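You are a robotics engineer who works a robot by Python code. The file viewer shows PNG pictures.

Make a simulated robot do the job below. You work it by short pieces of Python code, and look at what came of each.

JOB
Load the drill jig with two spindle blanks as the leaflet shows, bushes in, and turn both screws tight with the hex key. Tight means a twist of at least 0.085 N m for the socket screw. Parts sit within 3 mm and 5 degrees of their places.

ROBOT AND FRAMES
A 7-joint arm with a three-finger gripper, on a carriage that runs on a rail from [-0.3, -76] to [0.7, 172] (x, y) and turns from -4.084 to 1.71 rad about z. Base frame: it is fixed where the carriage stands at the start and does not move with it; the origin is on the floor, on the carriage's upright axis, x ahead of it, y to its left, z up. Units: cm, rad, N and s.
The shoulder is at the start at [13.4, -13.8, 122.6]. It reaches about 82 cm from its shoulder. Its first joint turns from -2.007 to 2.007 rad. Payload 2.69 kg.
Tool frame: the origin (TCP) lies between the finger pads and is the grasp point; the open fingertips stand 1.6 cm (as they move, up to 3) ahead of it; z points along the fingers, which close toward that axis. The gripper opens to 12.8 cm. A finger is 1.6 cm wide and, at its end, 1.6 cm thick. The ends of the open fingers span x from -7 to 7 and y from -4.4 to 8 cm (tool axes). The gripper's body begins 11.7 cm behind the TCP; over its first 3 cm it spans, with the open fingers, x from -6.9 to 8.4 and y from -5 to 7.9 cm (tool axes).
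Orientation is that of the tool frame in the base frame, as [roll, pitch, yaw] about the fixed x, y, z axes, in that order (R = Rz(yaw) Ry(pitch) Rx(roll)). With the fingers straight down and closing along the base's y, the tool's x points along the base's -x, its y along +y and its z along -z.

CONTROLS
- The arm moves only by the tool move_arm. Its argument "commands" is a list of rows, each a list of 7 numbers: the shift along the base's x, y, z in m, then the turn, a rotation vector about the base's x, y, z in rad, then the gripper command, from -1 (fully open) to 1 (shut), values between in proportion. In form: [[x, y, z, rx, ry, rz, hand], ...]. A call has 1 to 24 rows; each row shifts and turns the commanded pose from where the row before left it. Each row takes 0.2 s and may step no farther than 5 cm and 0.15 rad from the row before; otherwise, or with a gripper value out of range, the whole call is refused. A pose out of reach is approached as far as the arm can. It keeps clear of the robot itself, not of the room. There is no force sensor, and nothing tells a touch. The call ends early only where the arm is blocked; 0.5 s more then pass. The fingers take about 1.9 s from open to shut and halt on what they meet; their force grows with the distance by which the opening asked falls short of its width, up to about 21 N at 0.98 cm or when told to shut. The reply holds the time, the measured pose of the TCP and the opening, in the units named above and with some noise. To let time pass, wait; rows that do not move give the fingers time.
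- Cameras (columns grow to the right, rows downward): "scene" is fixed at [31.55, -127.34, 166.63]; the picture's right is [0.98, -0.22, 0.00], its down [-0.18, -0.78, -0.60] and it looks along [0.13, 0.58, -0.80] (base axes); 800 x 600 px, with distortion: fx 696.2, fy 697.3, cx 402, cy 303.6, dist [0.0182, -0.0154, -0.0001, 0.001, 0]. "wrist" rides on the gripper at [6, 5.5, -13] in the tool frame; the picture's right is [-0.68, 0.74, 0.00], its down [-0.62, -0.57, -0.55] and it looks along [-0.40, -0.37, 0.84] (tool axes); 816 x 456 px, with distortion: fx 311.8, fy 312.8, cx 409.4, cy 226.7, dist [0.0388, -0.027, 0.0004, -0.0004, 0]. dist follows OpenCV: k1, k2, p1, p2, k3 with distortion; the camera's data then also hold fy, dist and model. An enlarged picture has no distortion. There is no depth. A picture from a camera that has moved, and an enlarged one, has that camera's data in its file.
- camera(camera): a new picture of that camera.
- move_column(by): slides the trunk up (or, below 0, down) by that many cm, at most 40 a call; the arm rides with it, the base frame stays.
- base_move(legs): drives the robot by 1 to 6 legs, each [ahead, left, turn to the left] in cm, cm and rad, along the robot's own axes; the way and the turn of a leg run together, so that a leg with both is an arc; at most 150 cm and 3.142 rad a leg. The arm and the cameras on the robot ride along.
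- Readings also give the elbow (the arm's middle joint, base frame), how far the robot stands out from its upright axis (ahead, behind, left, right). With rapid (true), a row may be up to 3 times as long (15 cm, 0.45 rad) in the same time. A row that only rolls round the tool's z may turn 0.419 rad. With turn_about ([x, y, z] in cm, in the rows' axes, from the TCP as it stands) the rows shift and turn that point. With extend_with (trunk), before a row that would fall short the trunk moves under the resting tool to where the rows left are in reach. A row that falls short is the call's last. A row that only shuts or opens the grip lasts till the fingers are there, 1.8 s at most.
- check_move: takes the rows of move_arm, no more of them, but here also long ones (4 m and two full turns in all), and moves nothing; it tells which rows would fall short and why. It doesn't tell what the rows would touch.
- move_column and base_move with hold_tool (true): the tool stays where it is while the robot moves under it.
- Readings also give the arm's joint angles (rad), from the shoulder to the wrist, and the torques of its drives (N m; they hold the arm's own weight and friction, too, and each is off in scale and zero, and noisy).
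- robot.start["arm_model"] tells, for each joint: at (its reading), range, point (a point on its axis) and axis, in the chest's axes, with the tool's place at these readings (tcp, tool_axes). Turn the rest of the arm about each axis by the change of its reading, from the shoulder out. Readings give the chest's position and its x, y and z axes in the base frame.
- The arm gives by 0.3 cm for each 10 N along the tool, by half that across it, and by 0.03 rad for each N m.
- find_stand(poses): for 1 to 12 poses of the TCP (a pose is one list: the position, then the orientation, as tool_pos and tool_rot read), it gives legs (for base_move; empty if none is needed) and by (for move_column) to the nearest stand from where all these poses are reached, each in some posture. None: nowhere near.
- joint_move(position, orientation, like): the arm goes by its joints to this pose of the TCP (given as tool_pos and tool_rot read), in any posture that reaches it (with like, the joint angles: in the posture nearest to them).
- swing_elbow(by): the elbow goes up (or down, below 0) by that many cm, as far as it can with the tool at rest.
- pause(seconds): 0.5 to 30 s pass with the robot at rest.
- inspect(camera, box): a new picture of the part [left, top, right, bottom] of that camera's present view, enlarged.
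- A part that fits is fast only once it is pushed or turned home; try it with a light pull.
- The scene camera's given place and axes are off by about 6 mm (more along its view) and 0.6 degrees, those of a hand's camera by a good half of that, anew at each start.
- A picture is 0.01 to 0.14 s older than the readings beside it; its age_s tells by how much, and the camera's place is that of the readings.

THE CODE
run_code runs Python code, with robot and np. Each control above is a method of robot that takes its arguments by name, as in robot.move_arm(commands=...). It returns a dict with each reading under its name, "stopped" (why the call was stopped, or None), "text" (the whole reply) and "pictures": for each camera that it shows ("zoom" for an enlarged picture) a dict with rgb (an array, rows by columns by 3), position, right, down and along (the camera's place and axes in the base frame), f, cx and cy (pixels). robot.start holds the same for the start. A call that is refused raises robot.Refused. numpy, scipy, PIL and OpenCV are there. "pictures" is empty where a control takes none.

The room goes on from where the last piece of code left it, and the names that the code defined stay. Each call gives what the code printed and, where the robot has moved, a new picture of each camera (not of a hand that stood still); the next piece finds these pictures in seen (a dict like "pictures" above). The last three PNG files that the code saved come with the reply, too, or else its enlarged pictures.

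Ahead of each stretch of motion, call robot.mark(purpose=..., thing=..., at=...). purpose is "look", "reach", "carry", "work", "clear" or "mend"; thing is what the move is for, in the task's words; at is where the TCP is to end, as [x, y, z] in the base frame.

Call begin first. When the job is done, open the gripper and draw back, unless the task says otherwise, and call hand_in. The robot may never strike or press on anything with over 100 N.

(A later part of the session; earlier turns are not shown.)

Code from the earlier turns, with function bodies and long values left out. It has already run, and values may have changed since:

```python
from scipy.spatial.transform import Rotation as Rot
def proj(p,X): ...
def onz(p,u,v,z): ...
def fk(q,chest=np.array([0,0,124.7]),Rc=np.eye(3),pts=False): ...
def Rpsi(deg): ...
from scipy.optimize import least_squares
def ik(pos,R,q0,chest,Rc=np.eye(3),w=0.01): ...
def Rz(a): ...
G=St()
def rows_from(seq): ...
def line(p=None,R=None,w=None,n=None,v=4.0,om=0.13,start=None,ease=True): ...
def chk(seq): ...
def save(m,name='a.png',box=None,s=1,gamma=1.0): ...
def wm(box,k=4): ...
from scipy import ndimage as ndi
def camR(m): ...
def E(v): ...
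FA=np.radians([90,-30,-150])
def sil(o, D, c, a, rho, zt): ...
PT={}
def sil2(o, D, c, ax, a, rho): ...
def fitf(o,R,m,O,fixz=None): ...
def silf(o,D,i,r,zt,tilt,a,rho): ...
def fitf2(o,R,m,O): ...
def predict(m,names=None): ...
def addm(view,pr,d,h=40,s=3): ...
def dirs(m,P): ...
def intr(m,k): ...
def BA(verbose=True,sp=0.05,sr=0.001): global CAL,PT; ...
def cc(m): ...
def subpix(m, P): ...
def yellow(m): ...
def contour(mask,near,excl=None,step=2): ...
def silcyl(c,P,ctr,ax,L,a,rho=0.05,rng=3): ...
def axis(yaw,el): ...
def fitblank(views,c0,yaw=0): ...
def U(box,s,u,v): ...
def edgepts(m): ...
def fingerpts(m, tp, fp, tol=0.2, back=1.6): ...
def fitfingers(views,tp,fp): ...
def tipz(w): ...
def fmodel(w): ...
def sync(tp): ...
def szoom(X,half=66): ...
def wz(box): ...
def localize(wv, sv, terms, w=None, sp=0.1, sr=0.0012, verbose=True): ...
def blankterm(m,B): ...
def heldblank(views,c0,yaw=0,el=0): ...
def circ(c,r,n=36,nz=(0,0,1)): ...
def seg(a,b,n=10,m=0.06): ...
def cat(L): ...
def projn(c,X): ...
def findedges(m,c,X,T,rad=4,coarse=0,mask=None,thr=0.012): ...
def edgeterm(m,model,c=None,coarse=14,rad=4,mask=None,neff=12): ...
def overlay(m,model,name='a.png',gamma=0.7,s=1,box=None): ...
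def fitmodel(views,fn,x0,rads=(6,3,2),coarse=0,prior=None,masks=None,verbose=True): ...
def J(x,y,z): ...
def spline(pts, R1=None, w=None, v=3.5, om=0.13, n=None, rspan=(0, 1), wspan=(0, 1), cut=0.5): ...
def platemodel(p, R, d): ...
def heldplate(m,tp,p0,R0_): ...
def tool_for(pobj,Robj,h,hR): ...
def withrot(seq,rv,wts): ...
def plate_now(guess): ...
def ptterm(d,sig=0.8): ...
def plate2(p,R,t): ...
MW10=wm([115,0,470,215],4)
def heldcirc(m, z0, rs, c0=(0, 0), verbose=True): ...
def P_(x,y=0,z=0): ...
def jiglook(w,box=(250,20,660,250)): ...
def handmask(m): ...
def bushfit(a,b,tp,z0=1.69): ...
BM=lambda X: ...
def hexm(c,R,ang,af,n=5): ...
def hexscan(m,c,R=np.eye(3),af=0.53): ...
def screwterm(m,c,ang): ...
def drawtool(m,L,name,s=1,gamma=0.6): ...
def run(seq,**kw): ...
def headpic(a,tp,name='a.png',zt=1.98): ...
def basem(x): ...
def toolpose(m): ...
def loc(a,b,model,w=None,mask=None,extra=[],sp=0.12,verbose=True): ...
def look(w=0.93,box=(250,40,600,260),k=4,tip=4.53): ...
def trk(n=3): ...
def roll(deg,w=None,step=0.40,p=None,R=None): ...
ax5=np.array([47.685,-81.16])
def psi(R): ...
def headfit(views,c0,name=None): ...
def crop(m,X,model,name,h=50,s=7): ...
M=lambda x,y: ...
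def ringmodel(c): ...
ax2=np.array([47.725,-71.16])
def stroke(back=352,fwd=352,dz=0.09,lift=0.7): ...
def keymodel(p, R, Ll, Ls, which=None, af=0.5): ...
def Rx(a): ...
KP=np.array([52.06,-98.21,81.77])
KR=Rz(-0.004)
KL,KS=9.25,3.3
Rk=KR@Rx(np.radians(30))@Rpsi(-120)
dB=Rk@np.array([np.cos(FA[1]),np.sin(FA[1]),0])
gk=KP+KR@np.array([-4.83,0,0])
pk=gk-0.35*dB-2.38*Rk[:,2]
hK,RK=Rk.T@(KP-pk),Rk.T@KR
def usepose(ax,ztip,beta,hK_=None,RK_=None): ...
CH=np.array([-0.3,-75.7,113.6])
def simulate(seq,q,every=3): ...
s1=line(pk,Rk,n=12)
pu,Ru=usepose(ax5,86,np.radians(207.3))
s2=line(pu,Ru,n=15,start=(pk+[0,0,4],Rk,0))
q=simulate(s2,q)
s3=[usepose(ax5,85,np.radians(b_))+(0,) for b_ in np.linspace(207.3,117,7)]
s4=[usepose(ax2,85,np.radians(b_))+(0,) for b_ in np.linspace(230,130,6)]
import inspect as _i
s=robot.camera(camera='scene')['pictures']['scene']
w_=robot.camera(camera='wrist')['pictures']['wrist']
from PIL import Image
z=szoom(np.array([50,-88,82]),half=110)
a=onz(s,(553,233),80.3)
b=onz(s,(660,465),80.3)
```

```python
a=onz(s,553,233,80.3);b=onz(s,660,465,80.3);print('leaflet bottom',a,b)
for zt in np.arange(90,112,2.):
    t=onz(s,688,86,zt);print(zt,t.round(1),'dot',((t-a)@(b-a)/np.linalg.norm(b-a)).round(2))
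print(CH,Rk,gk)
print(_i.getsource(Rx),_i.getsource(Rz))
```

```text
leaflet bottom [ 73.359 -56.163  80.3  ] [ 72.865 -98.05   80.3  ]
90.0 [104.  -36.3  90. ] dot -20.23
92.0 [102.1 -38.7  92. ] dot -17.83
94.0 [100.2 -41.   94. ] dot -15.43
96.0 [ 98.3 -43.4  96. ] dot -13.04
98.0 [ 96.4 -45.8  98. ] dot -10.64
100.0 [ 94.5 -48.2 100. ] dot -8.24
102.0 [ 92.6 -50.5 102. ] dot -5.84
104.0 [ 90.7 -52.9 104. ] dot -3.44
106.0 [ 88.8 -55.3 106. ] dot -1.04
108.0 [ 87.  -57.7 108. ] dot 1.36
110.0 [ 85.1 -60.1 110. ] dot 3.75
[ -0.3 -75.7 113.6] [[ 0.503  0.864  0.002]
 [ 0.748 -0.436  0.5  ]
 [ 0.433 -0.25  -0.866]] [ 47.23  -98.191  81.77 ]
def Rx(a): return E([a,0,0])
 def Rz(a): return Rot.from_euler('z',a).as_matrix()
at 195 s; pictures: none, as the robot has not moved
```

```python
def grasp(psi_):
    R=KR@Rx(np.radians(30))@Rpsi(psi_)
    sgn=1 if (round(psi_/60)%2==0) else -1      # single finger on +y side or on -y side
    c=KR@Rx(np.radians(30))@np.array([0,1.,0])*sgn
    p=gk-R[:,2]*2.38-c*0.35
    return p,R,R.T@(KP-p),R.T@KR
def leafd(P): return ((73.0-P[0])*26.7+(P[2]-80.3)*15)/np.hypot(26.7,15)
q0=np.array(G.last['joint angles'])
for ps in (-120,0,120):
    p,R,h,hR=grasp(ps);qq=q0.copy();qq[6]-=np.radians(ps+179)
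    qq,e=ik(p,R,qq,CH);print('psi',ps,'pick',qq.round(2),round(e,2))
    for name,ax in (('S',ax5),('N',ax2)):
        q=qq.copy()
        pp,RR=usepose(ax,85.0,np.radians(160),h,hR)
        for (a_,b_,_) in line(pp,RR,0,n=12,start=(p,R,0)): q,e=ik(a_,b_,q,CH)
        qm=q.copy()
        for rng in (np.arange(160,241,20),np.arange(140,39,-20)):
            q=qm.copy()
            for be in rng:
                pp,RR=usepose(ax,85.0,np.radians(be),h,hR);q,e=ik(pp,RR,q,CH);P=fk(q,CH,pts=True)[2]
                print('  ',name,be,q.round(2),round(e,2),'wrist',P[5].round(0),'elbow',P[3].round(0),'leaf',round(leafd(P[5]),1))
```

```text
psi -120 pick [0.29 0.62 1.04 1.5  0.02 1.25 0.6 ] 0.0
   S 160 [-1.02  0.83  1.08  1.68 -1.33  1.51  2.88] 0.0 wrist [ 52. -55. 104.] elbow [ 40. -57. 124.] leaf 29.7
   S 180 [-1.48  1.34  1.03  1.84 -1.65  1.3   3.  ] 0.0 wrist [ 43. -55. 104.] elbow [ 33. -56. 125.] leaf 37.8
   S 200 [-1.95  1.87  1.02  1.86 -1.96  1.17  3.  ] 1.12 wrist [ 36. -58. 104.] elbow [ 26. -59. 126.] leaf 44.4
   S 220 [-1.95  2.    0.91  2.02 -2.3   1.04  3.  ] 5.52 wrist [ 33. -62. 107.] elbow [ 25. -62. 129.] leaf 47.7
   S 240 [-1.95  2.18  0.88  2.17 -2.86  1.09  3.  ] 8.9 wrist [ 29. -68. 106.] elbow [ 24. -67. 129.] leaf 51.0
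   S 140 [-0.79  0.64  1.2   1.32 -1.21  1.87  2.67] 0.0 wrist [ 61. -58. 104.] elbow [ 45. -60. 121.] leaf 22.2
   S 120 [-0.48  0.39  1.34  0.96 -1.23  2.31  2.49] 0.0 wrist [ 68. -64. 104.] elbow [ 48. -66. 117.] leaf 15.9
   S 100 [-0.07  0.02  1.47  0.64 -1.42  2.86  2.25] 0.52 wrist [ 72. -72. 104.] elbow [ 50. -73. 113.] leaf 12.5
   S 80 [ 0.09 -0.01  1.46  0.62 -1.19  2.86  2.47] 1.93 wrist [ 72. -81. 105.] elbow [ 50. -79. 113.] leaf 12.7
   S 60 [ 0.24 -0.04  1.5   0.55 -0.97  2.86  2.7 ] 1.49 wrist [ 71. -90. 105.] elbow [ 49. -85. 112.] leaf 13.6
   S 40 [ 0.11  0.31  1.54  0.5  -0.85  2.86  2.83] 0.0 wrist [ 68. -98. 104.] elbow [ 48. -89. 111.] leaf 15.7
   N 160 [-1.    0.57  1.14  1.5  -1.19  1.71  2.79] 0.0 wrist [ 52. -45. 104.] elbow [ 39. -51. 123.] leaf 29.7
   N 180 [-1.27  0.82  1.03  1.84 -1.4   1.4   3.  ] 0.0 wrist [ 43. -45. 104.] elbow [ 34. -49. 125.] leaf 37.7
   N 200 [-1.92  1.56  1.03  1.83 -1.76  1.26  3.  ] 0.0 wrist [ 34. -48. 104.] elbow [ 25. -52. 125.] leaf 45.3
   N 220 [-1.95  1.68  0.93  2.01 -2.05  1.13  3.  ] 4.43 wrist [ 32. -52. 106.] elbow [ 24. -54. 128.] leaf 48.4
   N 240 [-1.95  1.85  0.81  2.17 -2.46  1.    3.  ] 8.26 wrist [ 30. -58. 108.] elbow [ 23. -59. 131.] leaf 51.2
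   N 140 [-0.76  0.39  1.28  1.12 -1.17  2.13  2.59] 0.0 wrist [ 61. -48. 104.] elbow [ 44. -55. 119.] leaf 22.1
   N 120 [-0.43  0.12  1.45  0.71 -1.37  2.71  2.31] 0.0 wrist [ 68. -54. 104.] elbow [ 48. -60. 114.] leaf 15.9
   N 100 [-0.2  -0.    1.46  0.63 -1.27  2.86  2.4 ] 1.62 wrist [ 71. -62. 105.] elbow [ 49. -67. 113.] leaf 13.7
   N 80 [-0.04 -0.03  1.48  0.58 -1.04  2.86  2.62] 1.77 wrist [ 72. -71. 105.] elbow [ 50. -73. 113.] leaf 12.5
   N 60 [ 0.1  -0.04  1.54  0.49 -0.84  2.86  2.85] 0.2 wrist [ 73. -80. 104.] elbow [ 50. -79. 111.] leaf 12.0
   N 40 [-0.38  0.74  1.54  0.49 -0.75  2.8   2.94] 0.0 wrist [ 68. -88. 104.] elbow [ 47. -80. 111.] leaf 15.7
psi 0 pick [ 0.29  0.62  1.04  1.5   0.02  1.24 -1.5 ] 0.0
   S 160 [-1.02  0.83  1.08  1.68 -1.33  1.51  0.79] 0.0 wrist [ 52. -55. 104.] elbow [ 40. -57. 124.] leaf 29.7
   S 180 [-1.22  1.03  0.99  2.03 -1.67  1.26  1.08] 0.0 wrist [ 43. -55. 104.] elbow [ 37. -56. 126.] leaf 37.8
   S 200 [-1.4   1.32  0.95  2.32 -2.27  1.28  1.36] 0.0 wrist [ 34. -58. 104.] elbow [ 34. -58. 127.] leaf 45.3
   S 220 [-1.8   1.95  0.95  2.34 -2.86  1.38  1.29] 0.0 wrist [ 27. -64. 104.] elbow [ 27. -64. 127.] leaf 51.4
   S 240 [-1.95  2.16  0.85  2.2  -2.86  1.04  1.12] 6.57 wrist [ 29. -67. 107.] elbow [ 23. -66. 130.] leaf 51.7
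   S 140 [-0.79  0.64  1.2   1.32 -1.21  1.87  0.58] 0.0 wrist [ 61. -58. 104.] elbow [ 45. -60. 121.] leaf 22.2
   S 120 [-0.48  0.39  1.34  0.96 -1.23  2.31  0.4 ] 0.0 wrist [ 68. -64. 104.] elbow [ 48. -66. 117.] leaf 15.9
   S 100 [-0.07  0.02  1.47  0.64 -1.42  2.86  0.16] 0.53 wrist [ 72. -72. 104.] elbow [ 50. -73. 113.] leaf 12.5
   S 80 [ 0.09 -0.01  1.47  0.62 -1.19  2.86  0.38] 1.93 wrist [ 72. -81. 105.] elbow [ 50. -79. 113.] leaf 12.7
   S 60 [ 0.24 -0.04  1.5   0.55 -0.97  2.86  0.6 ] 1.5 wrist [ 71. -90. 105.] elbow [ 49. -85. 112.] leaf 13.6
   S 40 [ 0.11  0.31  1.54  0.5  -0.85  2.86  0.74] 0.0 wrist [ 68. -98. 104.] elbow [ 48. -89. 111.] leaf 15.7
   N 160 [-1.    0.57  1.14  1.5  -1.19  1.71  0.69] 0.0 wrist [ 52. -45. 104.] elbow [ 39. -51. 123.] leaf 29.7
   N 180 [-1.18  0.7   1.02  1.89 -1.38  1.38  0.95] 0.0 wrist [ 43. -45. 104.] elbow [ 35. -49. 126.] leaf 37.7
   N 200 [-1.32  0.86  0.96  2.25 -1.83  1.22  1.31] 0.0 wrist [ 34. -48. 104.] elbow [ 32. -49. 127.] leaf 45.3
   N 220 [-1.41  1.1   0.98  2.56 -2.55  1.47  1.54] 0.0 wrist [ 27. -54. 104.] elbow [ 33. -52. 127.] leaf 51.4
   N 240 [-1.95  1.88  0.91  2.36 -2.86  1.33  1.24] 3.05 wrist [ 25. -59. 105.] elbow [ 25. -59. 128.] leaf 53.9
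   N 140 [-0.76  0.39  1.28  1.12 -1.17  2.13  0.5 ] 0.0 wrist [ 61. -48. 104.] elbow [ 44. -55. 119.] leaf 22.1
   N 120 [-0.43  0.12  1.45  0.71 -1.37  2.71  0.21] 0.0 wrist [ 68. -54. 104.] elbow [ 48. -60. 114.] leaf 15.9
   N 100 [-0.2  -0.    1.46  0.63 -1.27  2.86  0.3 ] 1.63 wrist [ 71. -62. 105.] elbow [ 49. -67. 113.] leaf 13.7
   N 80 [-0.04 -0.03  1.48  0.58 -1.04  2.86  0.53] 1.78 wrist [ 72. -71. 105.] elbow [ 50. -73. 113.] leaf 12.5
   N 60 [ 0.1  -0.04  1.54  0.49 -0.84  2.86  0.75] 0.2 wrist [ 73. -80. 104.] elbow [ 50. -79. 111.] leaf 11.9
   N 40 [-0.38  0.74  1.54  0.49 -0.75  2.8   0.84] 0.0 wrist [ 68. -88. 104.] elbow [ 47. -80. 111.] leaf 15.7
psi 120 pick [ 1.91 -1.52  1.33  0.74 -0.01  1.5  -3.  ] 4.03
   S 160 [ 0.83 -1.56  1.33  0.99 -1.23  2.25 -1.69] 0.0 wrist [ 52. -55. 104.] elbow [ 38. -68. 117.] leaf 29.7
   S 180 [ 1.1  -1.96  1.24  1.21 -1.24  1.96 -1.59] 0.0 wrist [ 43. -55. 104.] elbow [ 31. -68. 120.] leaf 37.8
   S 200 [ 1.35 -2.27  1.12  1.54 -1.32  1.6  -1.41] 0.0 wrist [ 34. -58. 104.] elbow [ 26. -69. 123.] leaf 45.3
   S 220 [ 1.39 -2.36  0.99  2.01 -1.59  1.28 -1.04] 0.0 wrist [ 27. -64. 104.] elbow [ 23. -70. 126.] leaf 51.5
   S 240 [ 1.46 -2.36  0.95  2.38 -2.18  1.28 -0.66] 0.0 wrist [ 23. -72. 104.] elbow [ 23. -71. 127.] leaf 55.4
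   S 140 [ 0.56 -1.12  1.38  0.87 -1.24  2.45 -1.73] 0.0 wrist [ 61. -58. 104.] elbow [ 43. -69. 116.] leaf 22.2
   S 120 [ 0.31 -0.64  1.43  0.76 -1.28  2.65 -1.8 ] 0.0 wrist [ 68. -64. 104.] elbow [ 48. -71. 114.] leaf 16.0
   S 100 [-0.07  0.02  1.47  0.64 -1.42  2.86 -1.94] 0.52 wrist [ 72. -72. 104.] elbow [ 50. -73. 113.] leaf 12.5
   S 80 [ 0.09 -0.01  1.46  0.62 -1.19  2.86 -1.72] 1.93 wrist [ 72. -81. 105.] elbow [ 50. -79. 113.] leaf 12.7
   S 60 [ 0.24 -0.04  1.5   0.55 -0.97  2.86 -1.49] 1.5 wrist [ 71. -90. 105.] elbow [ 49. -85. 112.] leaf 13.6
   S 40 [ 0.11  0.31  1.54  0.5  -0.85  2.86 -1.36] 0.0 wrist [ 68. -98. 104.] elbow [ 48. -89. 111.] leaf 15.7
   N 160 [ 0.4  -1.26  1.36  0.92 -1.22  2.37 -1.7 ] 0.0 wrist [ 52. -45. 104.] elbow [ 39. -60. 116.] leaf 29.7
   N 180 [ 0.65 -1.67  1.29  1.09 -1.21  2.13 -1.63] 0.0 wrist [ 43. -45. 104.] elbow [ 33. -61. 118.] leaf 37.8
   N 200 [ 0.92 -2.04  1.19  1.34 -1.24  1.82 -1.52] 0.0 wrist [ 34. -48. 104.] elbow [ 27. -63. 121.] leaf 45.3
   N 220 [ 1.14 -2.32  1.08  1.69 -1.38  1.48 -1.3 ] 0.0 wrist [ 27. -54. 104.] elbow [ 23. -65. 124.] leaf 51.4
   N 240 [ 1.15 -2.36  0.97  2.15 -1.74  1.24 -0.89] 0.0 wrist [ 23. -62. 104.] elbow [ 21. -66. 127.] leaf 55.4
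   N 140 [ 0.15 -0.8   1.41  0.8  -1.25  2.57 -1.76] 0.0 wrist [ 61. -48. 104.] elbow [ 44. -61. 115.] leaf 22.1
   N 120 [-0.15 -0.24  1.47  0.66 -1.4   2.84 -1.92] 0.0 wrist [ 68. -54. 104.] elbow [ 48. -62. 113.] leaf 15.9
   N 100 [-0.2  -0.    1.46  0.63 -1.27  2.86 -1.79] 1.62 wrist [ 71. -62. 105.] elbow [ 49. -67. 113.] leaf 13.7
   N 80 [-0.04 -0.03  1.48  0.58 -1.04  2.86 -1.56] 1.77 wrist [ 72. -71. 105.] elbow [ 50. -73. 113.] leaf 12.5
   N 60 [ 0.1  -0.04  1.54  0.49 -0.84  2.86 -1.34] 0.2 wrist [ 73. -80. 104.] elbow [ 50. -79. 111.] leaf 12.0
   N 40 [-0.38  0.74  1.54  0.49 -0.75  2.8  -1.25] 0.0 wrist [ 68. -88. 104.] elbow [ 47. -80. 111.] leaf 15.7
at 195 s; pictures: none, as the robot has not moved
```

```python
def scan(ps,dz,b0,q7shift=0,axs=None,lo=-60,hi=260,dy=0,via=None):
    ch=CH+[0,dy,dz]
    p,R,h,hR=grasp(ps);qq=np.array([0.29,0.62,1.04,1.5,0.02,1.25,-1.5-np.radians(ps)+q7shift]);qq,e=ik(p,R,qq,ch);print('psi',ps,'dz',dz,'pick',qq.round(2),round(e,2))
    for name,ax in (('S',ax5),('N',ax2)):
        q=qq.copy();pp,RR=usepose(ax,85.0,np.radians(b0),h,hR)
        if via is not None: q[6]=via
        else:
            for (a_,b_,_) in line(pp,RR,0,n=12,start=(p,R,0)): q,e=ik(a_,b_,q,ch)
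        q,e=ik(pp,RR,q,ch);qm=q.copy();out=[]
        for rng in (np.arange(b0,hi,5),np.arange(b0,lo,-5)):
            q=qm.copy();last=None
            for be in rng:
                pp,RR=usepose(ax,85.0,np.radians(be),h,hR);q,e=ik(pp,RR,q,ch)
                if e>0.05 or abs(q[5])>2.35: break
                last=(be,q.round(2))
            out.append(last)
        print('   ',name,'mid',qm.round(2),'hi',out[0],'lo',out[1])
for dz in (0,10,20):
    scan(-120,dz,160);scan(0,dz,160);scan(120,dz,0,q7shift=2*np.pi,via=-0.5,lo=-120)
```

```text
psi -120 dz 0 pick [0.29 0.62 1.04 1.5  0.02 1.25 0.6 ] 0.0
    S mid [-1.02  0.83  1.08  1.68 -1.33  1.51  2.88] hi (np.int64(195), array([-1.94,  1.83,  1.04,  1.82, -1.89,  1.21,  3.  ])) lo (np.int64(120), array([-0.48,  0.39,  1.34,  0.96, -1.23,  2.31,  2.49]))
    N mid [-1.    0.57  1.14  1.5  -1.19  1.71  2.79] hi (np.int64(200), array([-1.92,  1.56,  1.03,  1.83, -1.76,  1.26,  3.  ])) lo (np.int64(135), array([-0.69,  0.34,  1.32,  1.02, -1.19,  2.25,  2.54]))
psi 0 dz 0 pick [ 0.29  0.62  1.04  1.5   0.02  1.25 -1.5 ] 0.0
    S mid [-1.02  0.83  1.08  1.68 -1.33  1.51  0.79] hi (np.int64(220), array([-1.8 ,  1.95,  0.95,  2.34, -2.86,  1.38,  1.29])) lo (np.int64(120), array([-0.48,  0.39,  1.34,  0.95, -1.23,  2.31,  0.39]))
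    N mid [-1.    0.57  1.14  1.5  -1.19  1.71  0.69] hi (np.int64(230), array([-1.78,  1.68,  0.96,  2.47, -2.86,  1.49,  1.35])) lo (np.int64(135), array([-0.69,  0.34,  1.32,  1.02, -1.19,  2.25,  0.45]))
psi 120 dz 0 pick [0.29 0.62 1.04 1.5  0.02 1.25 2.69] 0.0
    S mid [ 0.25  0.47  1.14  1.49  0.2   1.7  -0.66] hi (np.int64(30), array([ 0.36,  0.06,  1.36,  0.91, -0.26,  2.24, -0.85])) lo (np.int64(-115), array([-1.41,  2.22,  0.98,  2.57,  2.29,  1.72, -1.19]))
    N mid [ 0.01  0.59  1.06  1.74  0.42  1.49 -0.66] hi (np.int64(45), array([ 0.15,  0.01,  1.37,  0.89, -0.27,  2.26, -0.86])) lo (np.int64(-115), array([-1.77,  1.98,  0.98,  2.57,  2.8 ,  1.74, -0.97]))
psi -120 dz 10 pick [0.3  0.6  1.33 1.33 0.1  1.1  0.59] 0.0
    S mid [-1.19  1.03  1.43  1.32 -1.36  1.5   2.88] hi (np.int64(190), array([-1.94,  1.81,  1.39,  1.47, -1.8 ,  1.24,  3.  ])) lo (np.int64(125), array([-0.53,  0.41,  1.66,  0.69, -1.21,  2.2 ,  2.54]))
    N mid [-1.12  0.72  1.48  1.18 -1.21  1.68  2.8 ] hi (np.int64(195), array([-1.92,  1.55,  1.39,  1.48, -1.68,  1.29,  3.  ])) lo (np.int64(135), array([-0.64,  0.27,  1.68,  0.64, -1.2 ,  2.28,  2.53]))
psi 0 dz 10 pick [ 0.3   0.6   1.33  1.33  0.1   1.1  -1.5 ] 0.0
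    S mid [-1.19  1.03  1.43  1.32 -1.36  1.5   0.78] hi (np.int64(220), array([-1.93,  2.05,  1.32,  2.03, -2.86,  1.43,  1.32])) lo (np.int64(125), array([-0.53,  0.41,  1.66,  0.69, -1.21,  2.2 ,  0.44]))
    N mid [-1.12  0.72  1.48  1.18 -1.21  1.68  0.71] hi (np.int64(230), array([-1.94,  1.82,  1.33,  2.13, -2.86,  1.52,  1.37])) lo (np.int64(135), array([-0.64,  0.27,  1.68,  0.64, -1.2 ,  2.28,  0.43]))
psi 120 dz 10 pick [0.3  0.6  1.33 1.33 0.1  1.1  2.68] 0.0
    S mid [ 0.28  0.43  1.45  1.26  0.26  1.61 -0.67] hi (np.int64(25), array([ 0.41,  0.04,  1.69,  0.62, -0.16,  2.16, -0.78])) lo (np.int64(-115), array([-0.86,  1.92,  1.55,  2.52,  1.73,  2.32, -1.89]))
    N mid [ 0.03  0.56  1.38  1.53  0.49  1.4  -0.72] hi (np.int64(40), array([ 0.19,  0.  ,  1.71,  0.56, -0.19,  2.2 , -0.79])) lo (np.int64(-100), array([-1.01,  1.91,  1.58,  2.53,  1.66,  2.3 , -1.97]))
psi -120 dz 20 pick [0.4  0.47 1.67 1.   0.13 1.08 0.61] 0.0
    S mid [-0.48  0.09  1.71  1.28  2.76 -1.37  0.78] hi (np.int64(255), array([ 0.24, -1.23,  2.18,  2.22,  1.67, -2.06,  2.36])) lo (np.int64(155), array([-0.5 ,  0.15,  1.74,  1.15,  2.86, -1.47,  0.76]))
    N mid [-1.03  0.62  1.75  1.    2.86 -1.54  0.7 ] hi None lo None
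psi 0 dz 20 pick [ 0.4   0.47  1.67  1.    0.13  1.08 -1.49] 0.0
    S mid [-1.13  0.97  1.81  0.89 -1.35  1.55  0.72] hi (np.int64(220), array([-1.95,  2.07,  1.67,  1.65, -2.84,  1.4 ,  1.31])) lo (np.int64(140), array([-0.58,  0.36,  1.97,  0.47, -1.22,  2.  ,  0.5 ]))
    N mid [-1.03  0.62  1.75  1.    2.86 -1.54 -1.4 ] hi None lo None
psi 120 dz 20 pick [0.4  0.47 1.67 1.   0.13 1.08 2.7 ] 0.0
    S mid [ 0.42  0.24  1.85  0.79  0.26  1.67 -0.63] hi (np.int64(5), array([ 0.47,  0.13,  1.92,  0.58,  0.17,  1.81, -0.61])) lo (np.int64(-115), array([-0.55,  1.73,  1.96,  2.18,  1.63,  2.32, -2.01]))
    N mid [ 0.13  0.42  1.73  1.16  0.51  1.41 -0.7 ] hi (np.int64(20), array([ 0.27,  0.07,  1.95,  0.51,  0.15,  1.85, -0.6 ])) lo (np.int64(-100), array([-0.65,  1.71,  2.  ,  2.19,  1.56,  2.27, -2.11]))
at 195 s; pictures: none, as the robot has not moved
```

```python
pk,Rk,hK,RK=grasp(0)
print(pk,hK,RK)
up=G.p+[0,0,3.0]
seq=[(up,G.R,1.7)]
ph=pk-Rk[:,2]*3
seq+=[(np.array([47.5,-82,92.]),Rx(np.radians(10))@Rpsi(-119),1.7),(np.array([47.3,-93,91.]),Rx(np.radians(20))@Rpsi(-59),1.7),(ph,Rk,1.7),(pk,Rk,1.7),(pk+[0,0,5],Rk,0)]
pu,Ru=usepose(ax5,87.0,np.radians(207.3))
seq+=line(pu+[0,0,1],Ru,0,n=2,start=seq[-1])
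for be in (207.3,190,170,150,130,115):
    seq.append((*usepose(ax5,85.0,np.radians(be)),0))
for k in range(len(seq)-6,len(seq)+1):
    r=robot.check_move(commands=rows_from(seq[:k]));print(k,r['text']);
print(r.keys())
```

```text
[ 47.224 -99.684  83.656] [-4.83  0.35  2.38] [[-1.    -0.     0.   ]
 [ 0.     0.866  0.5  ]
 [-0.     0.5   -0.866]]
8 every row is in reach
9 every row is in reach
10 every row is in reach
11 every row is in reach
12 every row is in reach
13 every row is in reach
14 every row is in reach
dict_keys(['stopped', 'text', 'every row is in reach', 'pictures'])
at 195 s; pictures: scene, wrist
```

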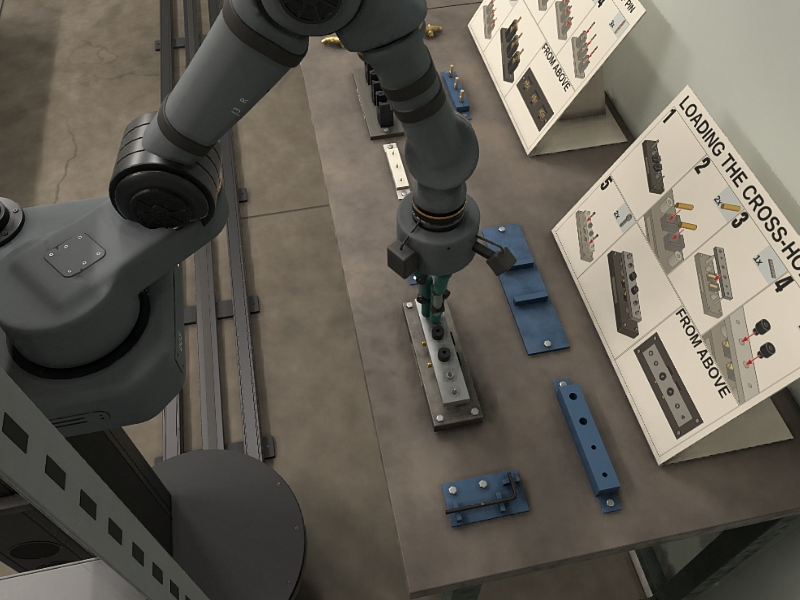

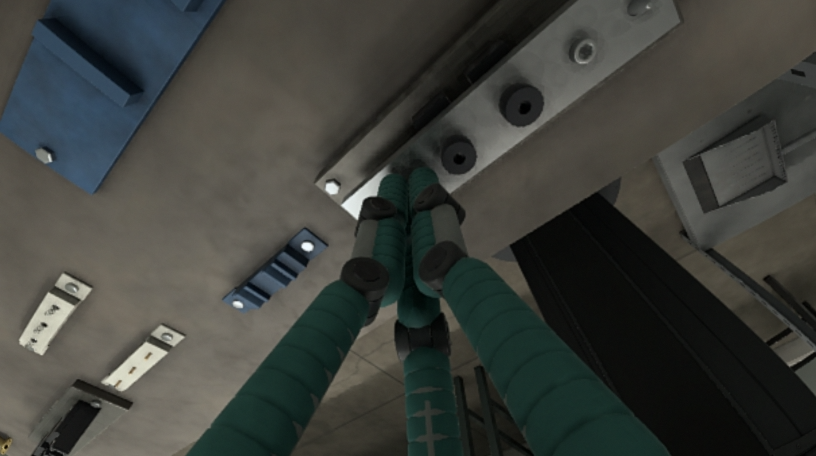

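```python
robot.mark(purpose='clear',thing='socket screw',at=[47.7,-71.2,90.2])
r=run(line(G.p+[0,0,2.6],G.R,G.w,n=2)[:1]+[(G.p+[0,0,2.6],G.R,1.7)])
print(r['text'])
a,b,tp=look(w=1.7,box=(330,60,620,240),k=5,tip=tipz(1.7))
hN=np.array([47.73,-71.17,85.25]);sz=szoom(hN)
crop(a,hN,circ(hN,0.315),'a.png');crop(sz,hN,circ(hN,0.315),'b.png',h=40,s=9)
```

```text
t 195.9 pos [ 47.7  -70.99  90.07] cmd [ 47.725 -71.16   90.14 ] drot [-0.004  0.004  0.002] w 1.7 stopped None
  q [-0.625  0.775  0.476  2.208 -0.145  0.534  2.841] tau [ -0.03  -0.87 -11.66  -2.43   0.27   0.21  -0.01] elbow [34.41, -68.92, 137.45] chest [-0.33, -75.61, 113.58]
time_s: 195.9
tool_pos: [47.7, -70.99, 90.07]
tool_rot: [3.138, 0.004, 0.019]
grip_width: 1.7
joint angles: [-0.625, 0.775, 0.476, 2.208, -0.145, 0.534, 2.841]
joint torques: [-0.03, -0.87, -11.66, -2.43, 0.27, 0.21, -0.01]
elbow: [34.41, -68.92, 137.45]
joints allow a turn about the tool's z of: [0.175, -6.283]
trunk travel left (down, up): [-75.3, 23.7]
robot x, y, heading: [-0.3, -75.41, -0.0]
stands out: [56.6, 21.8, 268.8, 21.8]
chest position: [-0.33, -75.61, 113.58]
chest axes: [[1.0, 0.0, 0.0], [0.0, 1.0, -0.0001], [0.0, 0.0001, 1.0]]
tool [ 47.765 -71.131  90.065] rot vs cmd [-0.002  0.007  0.004] cmd [ 47.725 -71.16   90.14 ] corr [ 0.046 -0.042 -0.001 -0.001  0.    -0.   ] cost 25.4
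tip [ 47.747 -71.135  87.38 ]
at 196 s; pictures: scene, wrist, a.png, b.png
```

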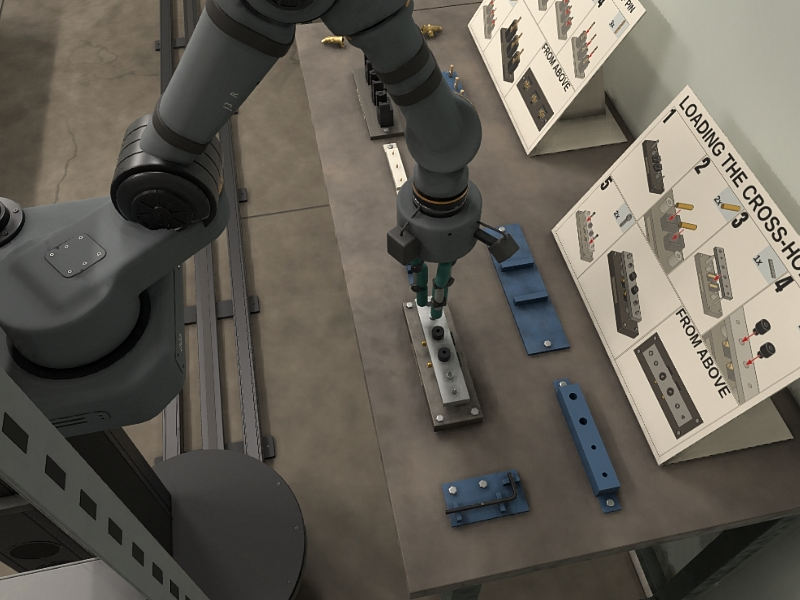

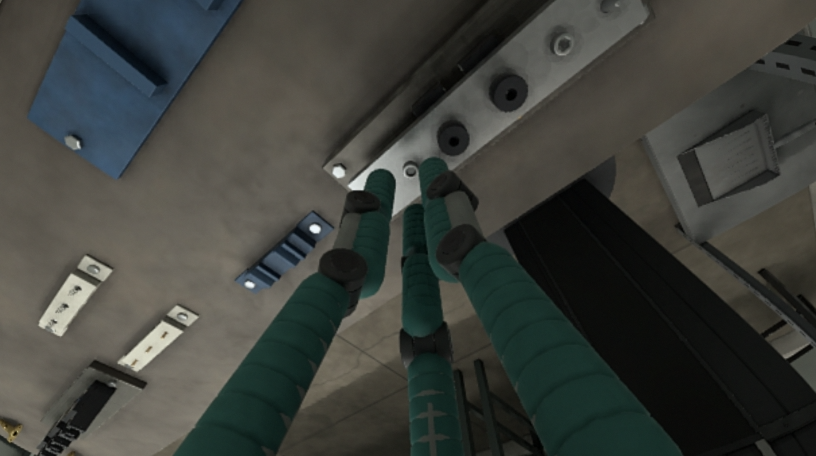

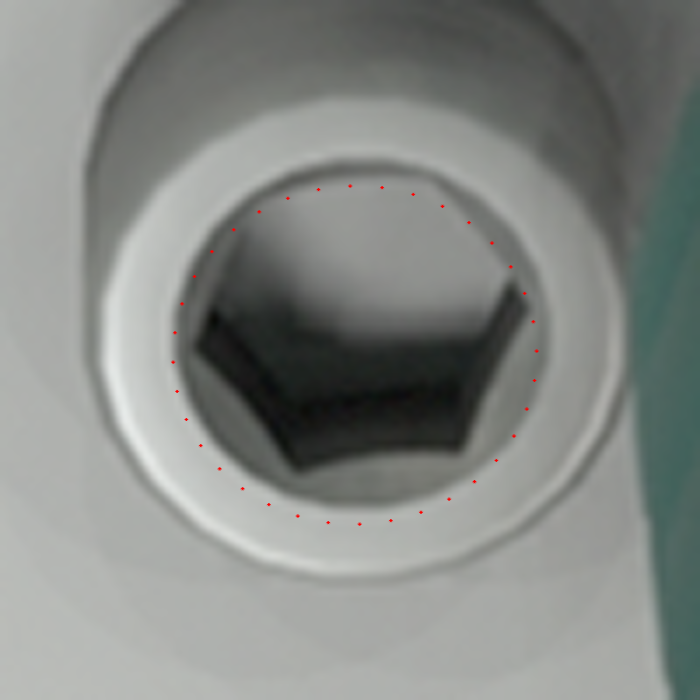

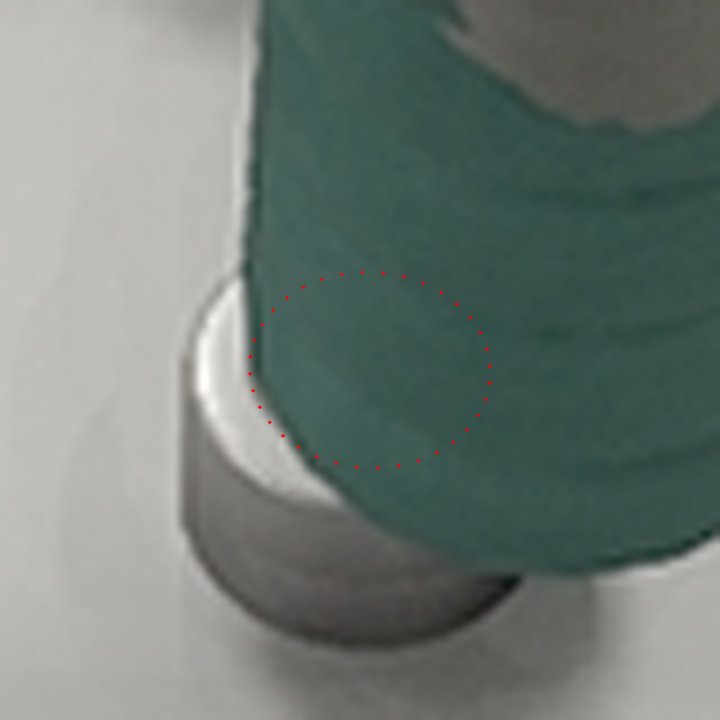

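```python
WN=a;ca=cc(a);uv=proj(ca,hN).astype(int)-50
pts=np.array([(197,345),(300,470),(463,449),(527,305),(433,182)])/7.+uv-0.43
X=np.array([onz(ca,u,v,85.2) for u,v in pts]);print(X)
f=lambda x:np.concatenate([X[k,:2]-x[:2]-x[2]*np.array([np.cos(x[3]+k*np.pi/3),np.sin(x[3]+k*np.pi/3)]) for k in range(5)])
a0=np.arctan2(*(X[0,:2]-X.mean(0)[:2])[::-1]);sol=least_squares(f,[47.73,-71.17,0.3,a0]);print(sol.x,np.degrees(sol.x[3])%60,sol.fun.std())
x=fitmodel([a],lambda x:circ(np.r_[x[:2],85.23],x[2]),[47.74,-71.2,0.315],rads=(4,3,2),coarse=5)
y=fitmodel([a],lambda y:hexm(np.r_[y[:2],85.18],np.eye(3),y[2],y[3]),np.r_[x[:2],sol.x[3],0.52],rads=(3,2,2));print(np.degrees(y[2])%60)
crop(a,hN,cat([hexm(np.r_[y[:2],85.18],np.eye(3),y[2],y[3]),circ(np.r_[x[:2],85.23],x[2])]),'a.png')
```

```text
[[ 47.911 -70.966  85.2  ]
 [ 47.616 -70.943  85.2  ]
 [ 47.456 -71.182  85.2  ]
 [ 47.585 -71.442  85.2  ]
 [ 47.864 -71.47   85.2  ]]
[ 47.744 -71.205   0.29    0.966] 55.35129730092039 0.0027730995322446457
fit [ 47.745 -71.199   0.324] med 0.01 [36]
fit [ 47.752 -71.204   0.977   0.518] med 0.23 [28]
55.999510625609496
at 196 s; pictures: a.png
```

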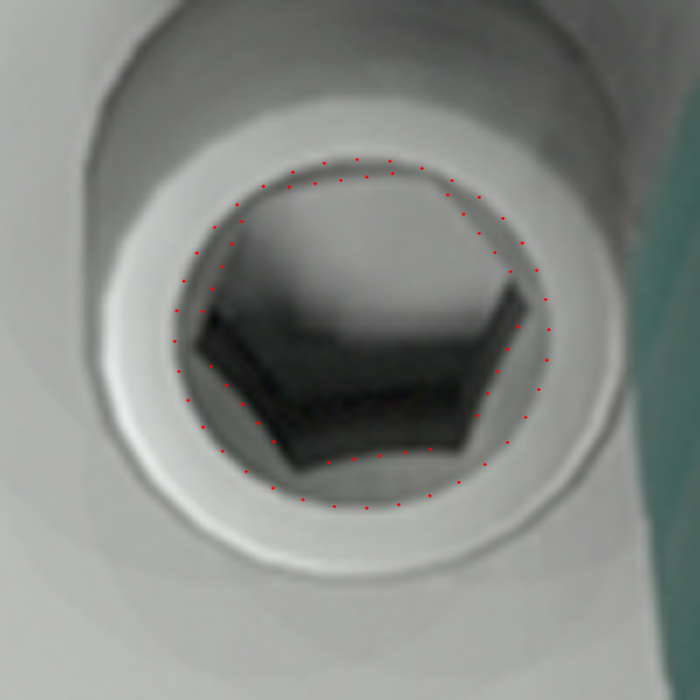

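```python
angN=55.6;angS=27.3
ph=pk-Rk[:,2]*2.2
p0=psi(G.R)
seq=spline([[47.4,-97,90.5],ph],None,1.7,n=24)
wt=np.r_[0.7,np.ones(21),0.8,0.5];f=np.cumsum(wt)/wt.sum()
seq=[(p,Rz(-0.004*fi)@Rx(np.radians(30*fi))@Rpsi(p0*(1-fi)),w) for (p,R,w),fi in zip(seq,f)]
print(p0,np.max(np.linalg.norm(np.array(rows_from(seq))[:,3:6],axis=1)),np.abs(seq[-1][1]-Rk).max());chk(seq)
print([(p+R[:,2]*2.7).round(1).tolist() for p,R,w in seq[::3]])
robot.mark(purpose='reach',thing='hex key',at=[float(v) for v in pk])
r=run(seq)
```

```text
-178.99999999999997 0.13757182589373598 0.0
every row is in reach
[[47.7, -72.0, 87.5], [47.7, -74.9, 87.5], [47.6, -78.5, 87.6], [47.6, -82.9, 87.7], [47.5, -87.8, 87.8], [47.4, -92.5, 87.9], [47.4, -96.2, 86.8], [47.3, -98.4, 84.7]]
t 201.1 pos [  47.2  -100.8    85.42] cmd [  47.22  -100.784   85.561] drot [ 0.002 -0.004  0.   ] w 1.7 stopped None
  q [ 0.536  0.304  0.97   1.573  0.065  1.223 -1.459] tau [ -0.72  -0.72 -15.4   -1.85   0.67   1.03   0.1 ] elbow [36.48, -102.93, 126.85] chest [-0.32, -75.64, 113.58]
at 201 s; pictures: scene, wrist
```

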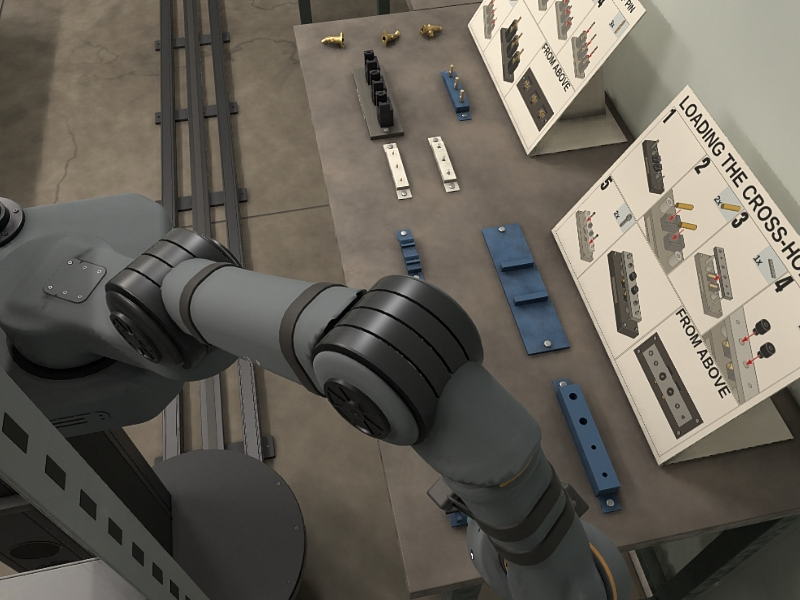

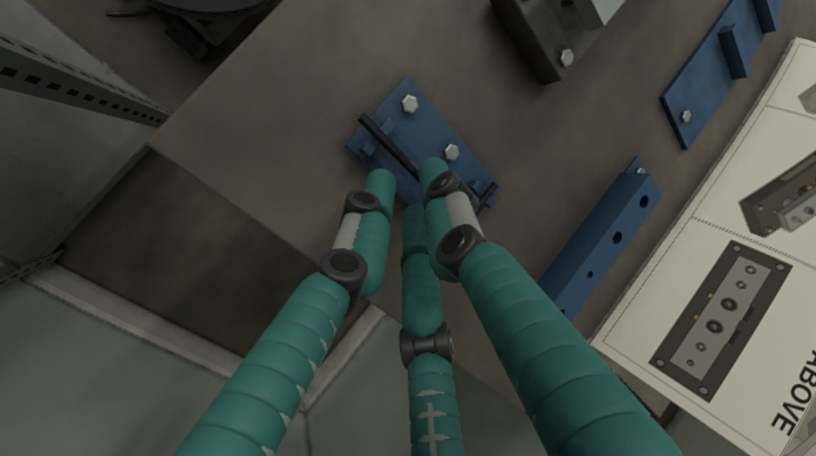

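```python
a=wm([320,50,620,240],5);WH=a
tp0=toolpose(a);print('reading',tp0[0],Rot.from_matrix(tp0[1]@G.R.T).as_rotvec())
KMh=keymodel(tp0[0]+tp0[1]@hK,tp0[1]@RK,KL,KS,which=range(6))
KM0=keymodel(KP,KR,KL,KS)
overlay(a,cat([KM0,KMh,circ(np.array(PT['kb1']),0.45),circ(np.array(PT['kb2']),0.45)]),'a.png',gamma=0.6)
print(PT.keys())
```

```text
reading [  47.082 -100.74    85.38 ] [ 0.002 -0.005  0.002]
dict_keys(['bigpin', 'boltA', 'boltB', 'boltC', 'boltD', 'bush1', 'bush2', 'c1', 'c2', 'c3', 'c4', 'h1', 'h2', 'h3', 'h4', 'h5', 'h6', 'kb1', 'kb2', 'pb1', 'pb2', 'post1', 'post2', 'rb1', 'rb2', 's1', 's2', 'smallpin', 'wb1', 'wb2', 'p8c3', 'p8c4', 'p8h3', 'p8h4', 'p8h6', 'pc4', 'ph5'])
at 201 s; pictures: a.png
```

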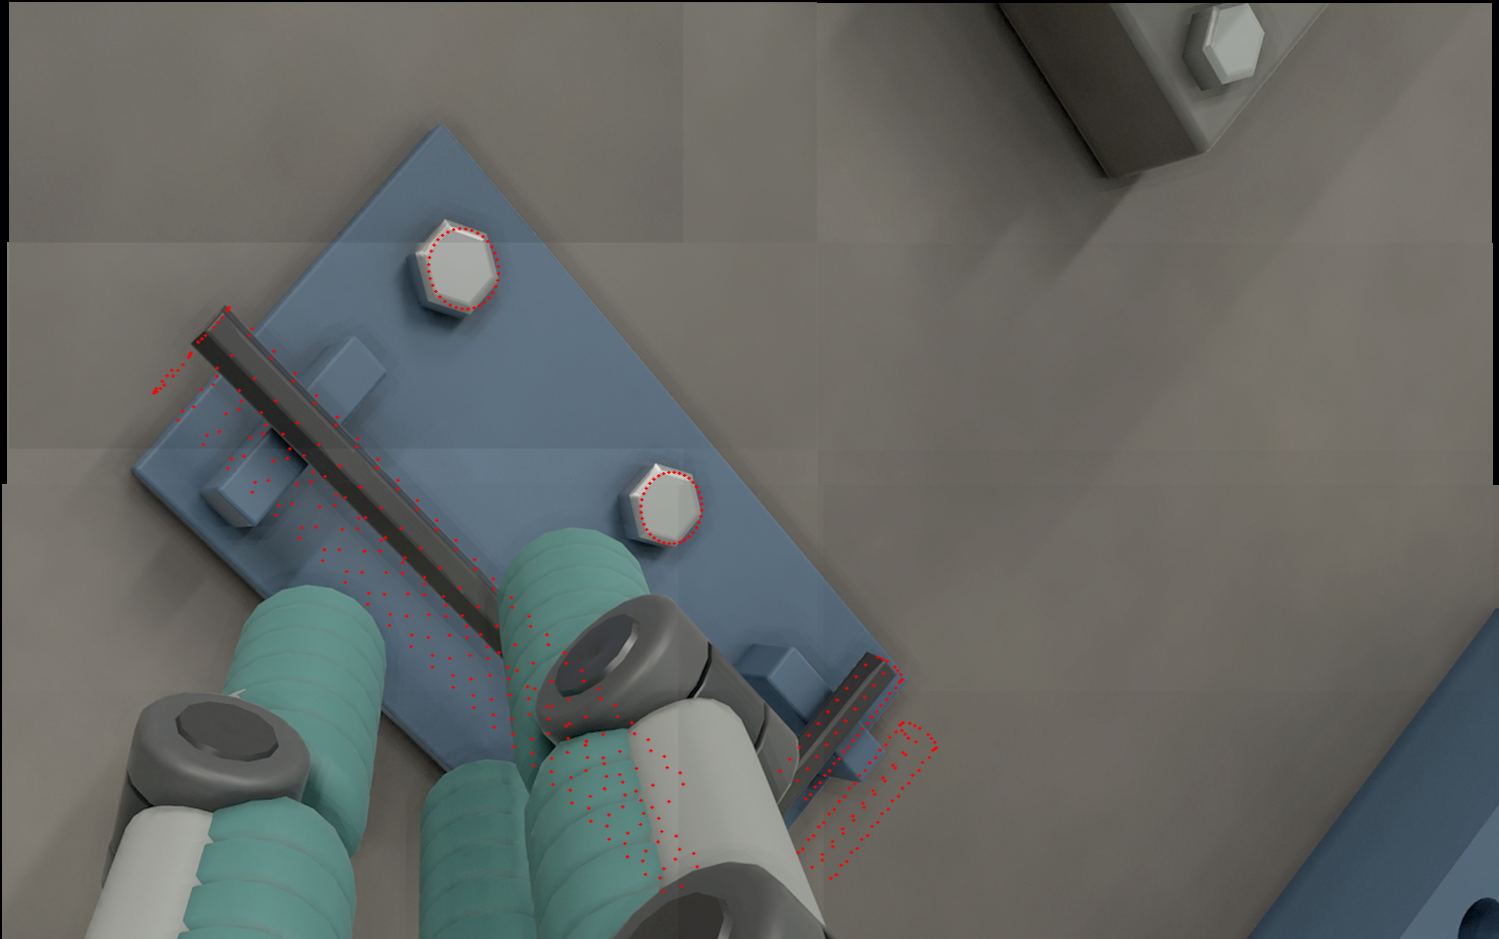

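```python
m=wz([340,100,420,180]);save(m,'a.png',gamma=0.55,s=1.6)
m2=wz([455,160,525,230]);save(m2,'b.png',gamma=0.55,s=1.6)
print(m['rgb'].shape)
kbm=lambda k:hexm(np.array(PT[k]),np.eye(3),0,0.9)
def blob(m,uv,r=60,thr=None):
    g=m['rgb'].astype(float).mean(2);u,v=int(uv[0]),int(uv[1]);c=g[v-r:v+r,u-r:u+r];t=np.median(c[r-8:r+8,r-8:r+8]);lab,n=ndi.label(np.abs(c-t)<(thr or 7));mk=ndi.binary_fill_holes(ndi.binary_opening(lab==lab[r,r],iterations=2));cy,cx=ndi.center_of_mass(mk);return np.array([u-r+cx,v-r+cy]),mk.sum()
d={}
for k in ('kb1','kb2','boltA','boltB','boltC','boltD'):
    uv=proj(cc(a),PT[k]);print(k,PT[k],uv)
    if k[:2]=='kb': d[k]=blob(a,uv)[0];print(blob(a,uv))
```

```text
(453, 816, 3)
kb1 [ 44.601 -95.265  80.854] [463.418 268.605]
(array([459.134, 268.167]), np.int64(2848))
kb2 [ 48.597 -95.29   80.854] [671.159 507.632]
(array([662.172, 505.016]), np.int64(1941))
boltA [ 45.369 -66.564  82.274] [ 1927.217 -1310.667]
boltB [ 50.171 -66.591  82.277] [2024.496 -913.324]
boltC [ 45.258 -85.749  82.274] [1053.326 -296.841]
boltD [ 50.059 -85.782  82.278] [1243.377   41.207]
at 201 s; pictures: a.png, b.png
```

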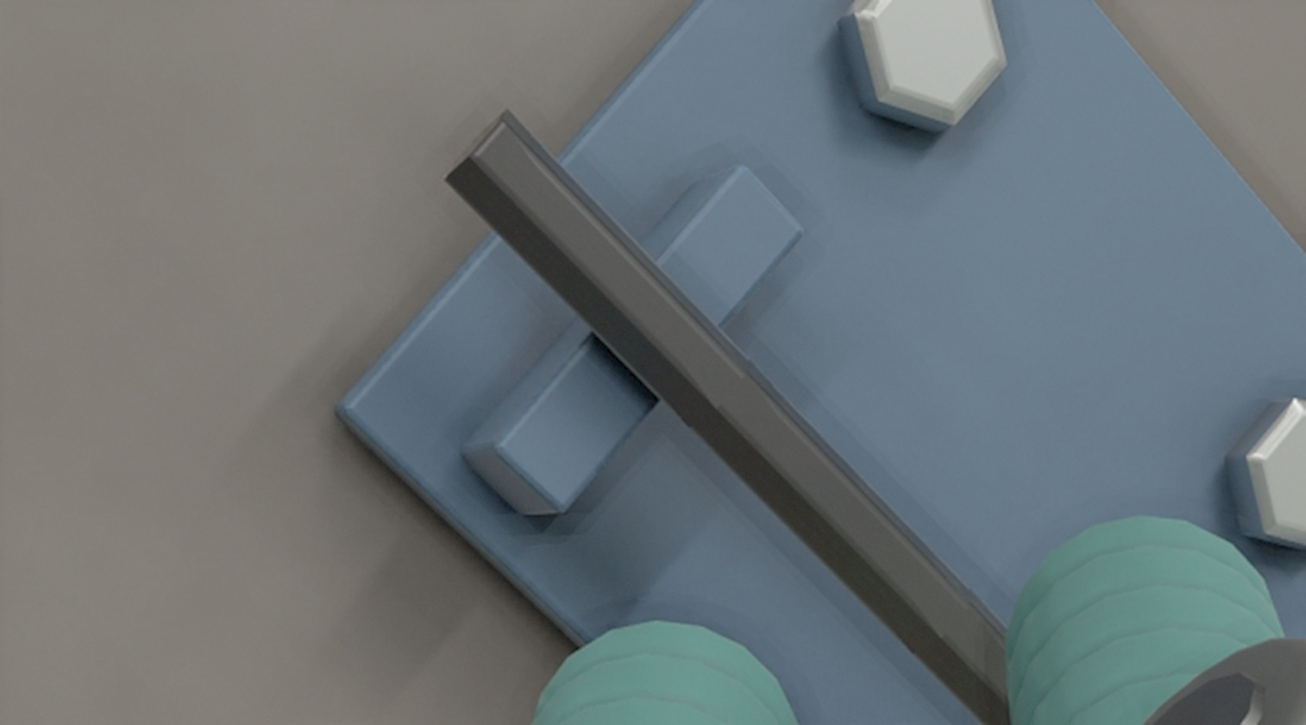

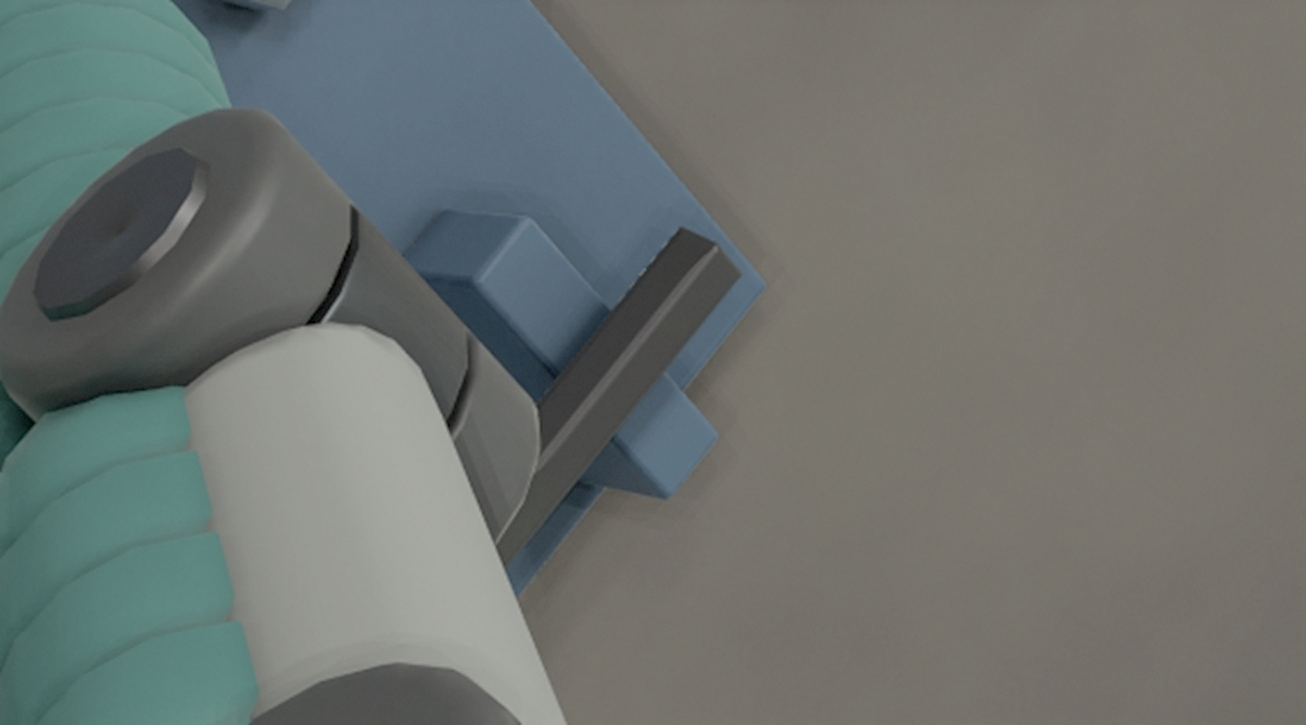

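```python
d['boltD']=blob(a,(1238,42),r=40)[0];print(d)
a.pop('fit',None)
tp=localize(a,None,[ptterm(d,1.0)],sp=0.12,sr=0.002)
mk=handmask(a)
kk=fitmodel([a],lambda x:keymodel(np.r_[x[:2],KP[2]],Rz(x[2]),x[3],x[4]),[KP[0],KP[1],-0.004,KL,KS],rads=(6,3,2),masks=[mk],coarse=0)
overlay(a,cat([keymodel(np.r_[kk[:2],KP[2]],Rz(kk[2]),kk[3],kk[4])]),'a.png',gamma=0.6,box=(100,250,1000,900),s=1.5)
print('key axis in tool', tp[1].T@(gk-tp[0]))
```

```text
{'kb1': array([459.134, 268.167]), 'kb2': array([662.172, 505.016]), 'boltD': array([1239.666,   43.539])}
tool [  47.135 -100.714   85.438] rot vs cmd [ 0.001 -0.005  0.005] cmd [  47.22  -100.784   85.561] corr [ 0.052  0.026  0.058 -0.001 -0.     0.003] cost 5.9
fit [ 52.033 -98.175   0.001   9.217   3.282] med 0.48 [106]
key axis in tool [-0.079  0.348  4.439]
at 201 s; pictures: a.png
```

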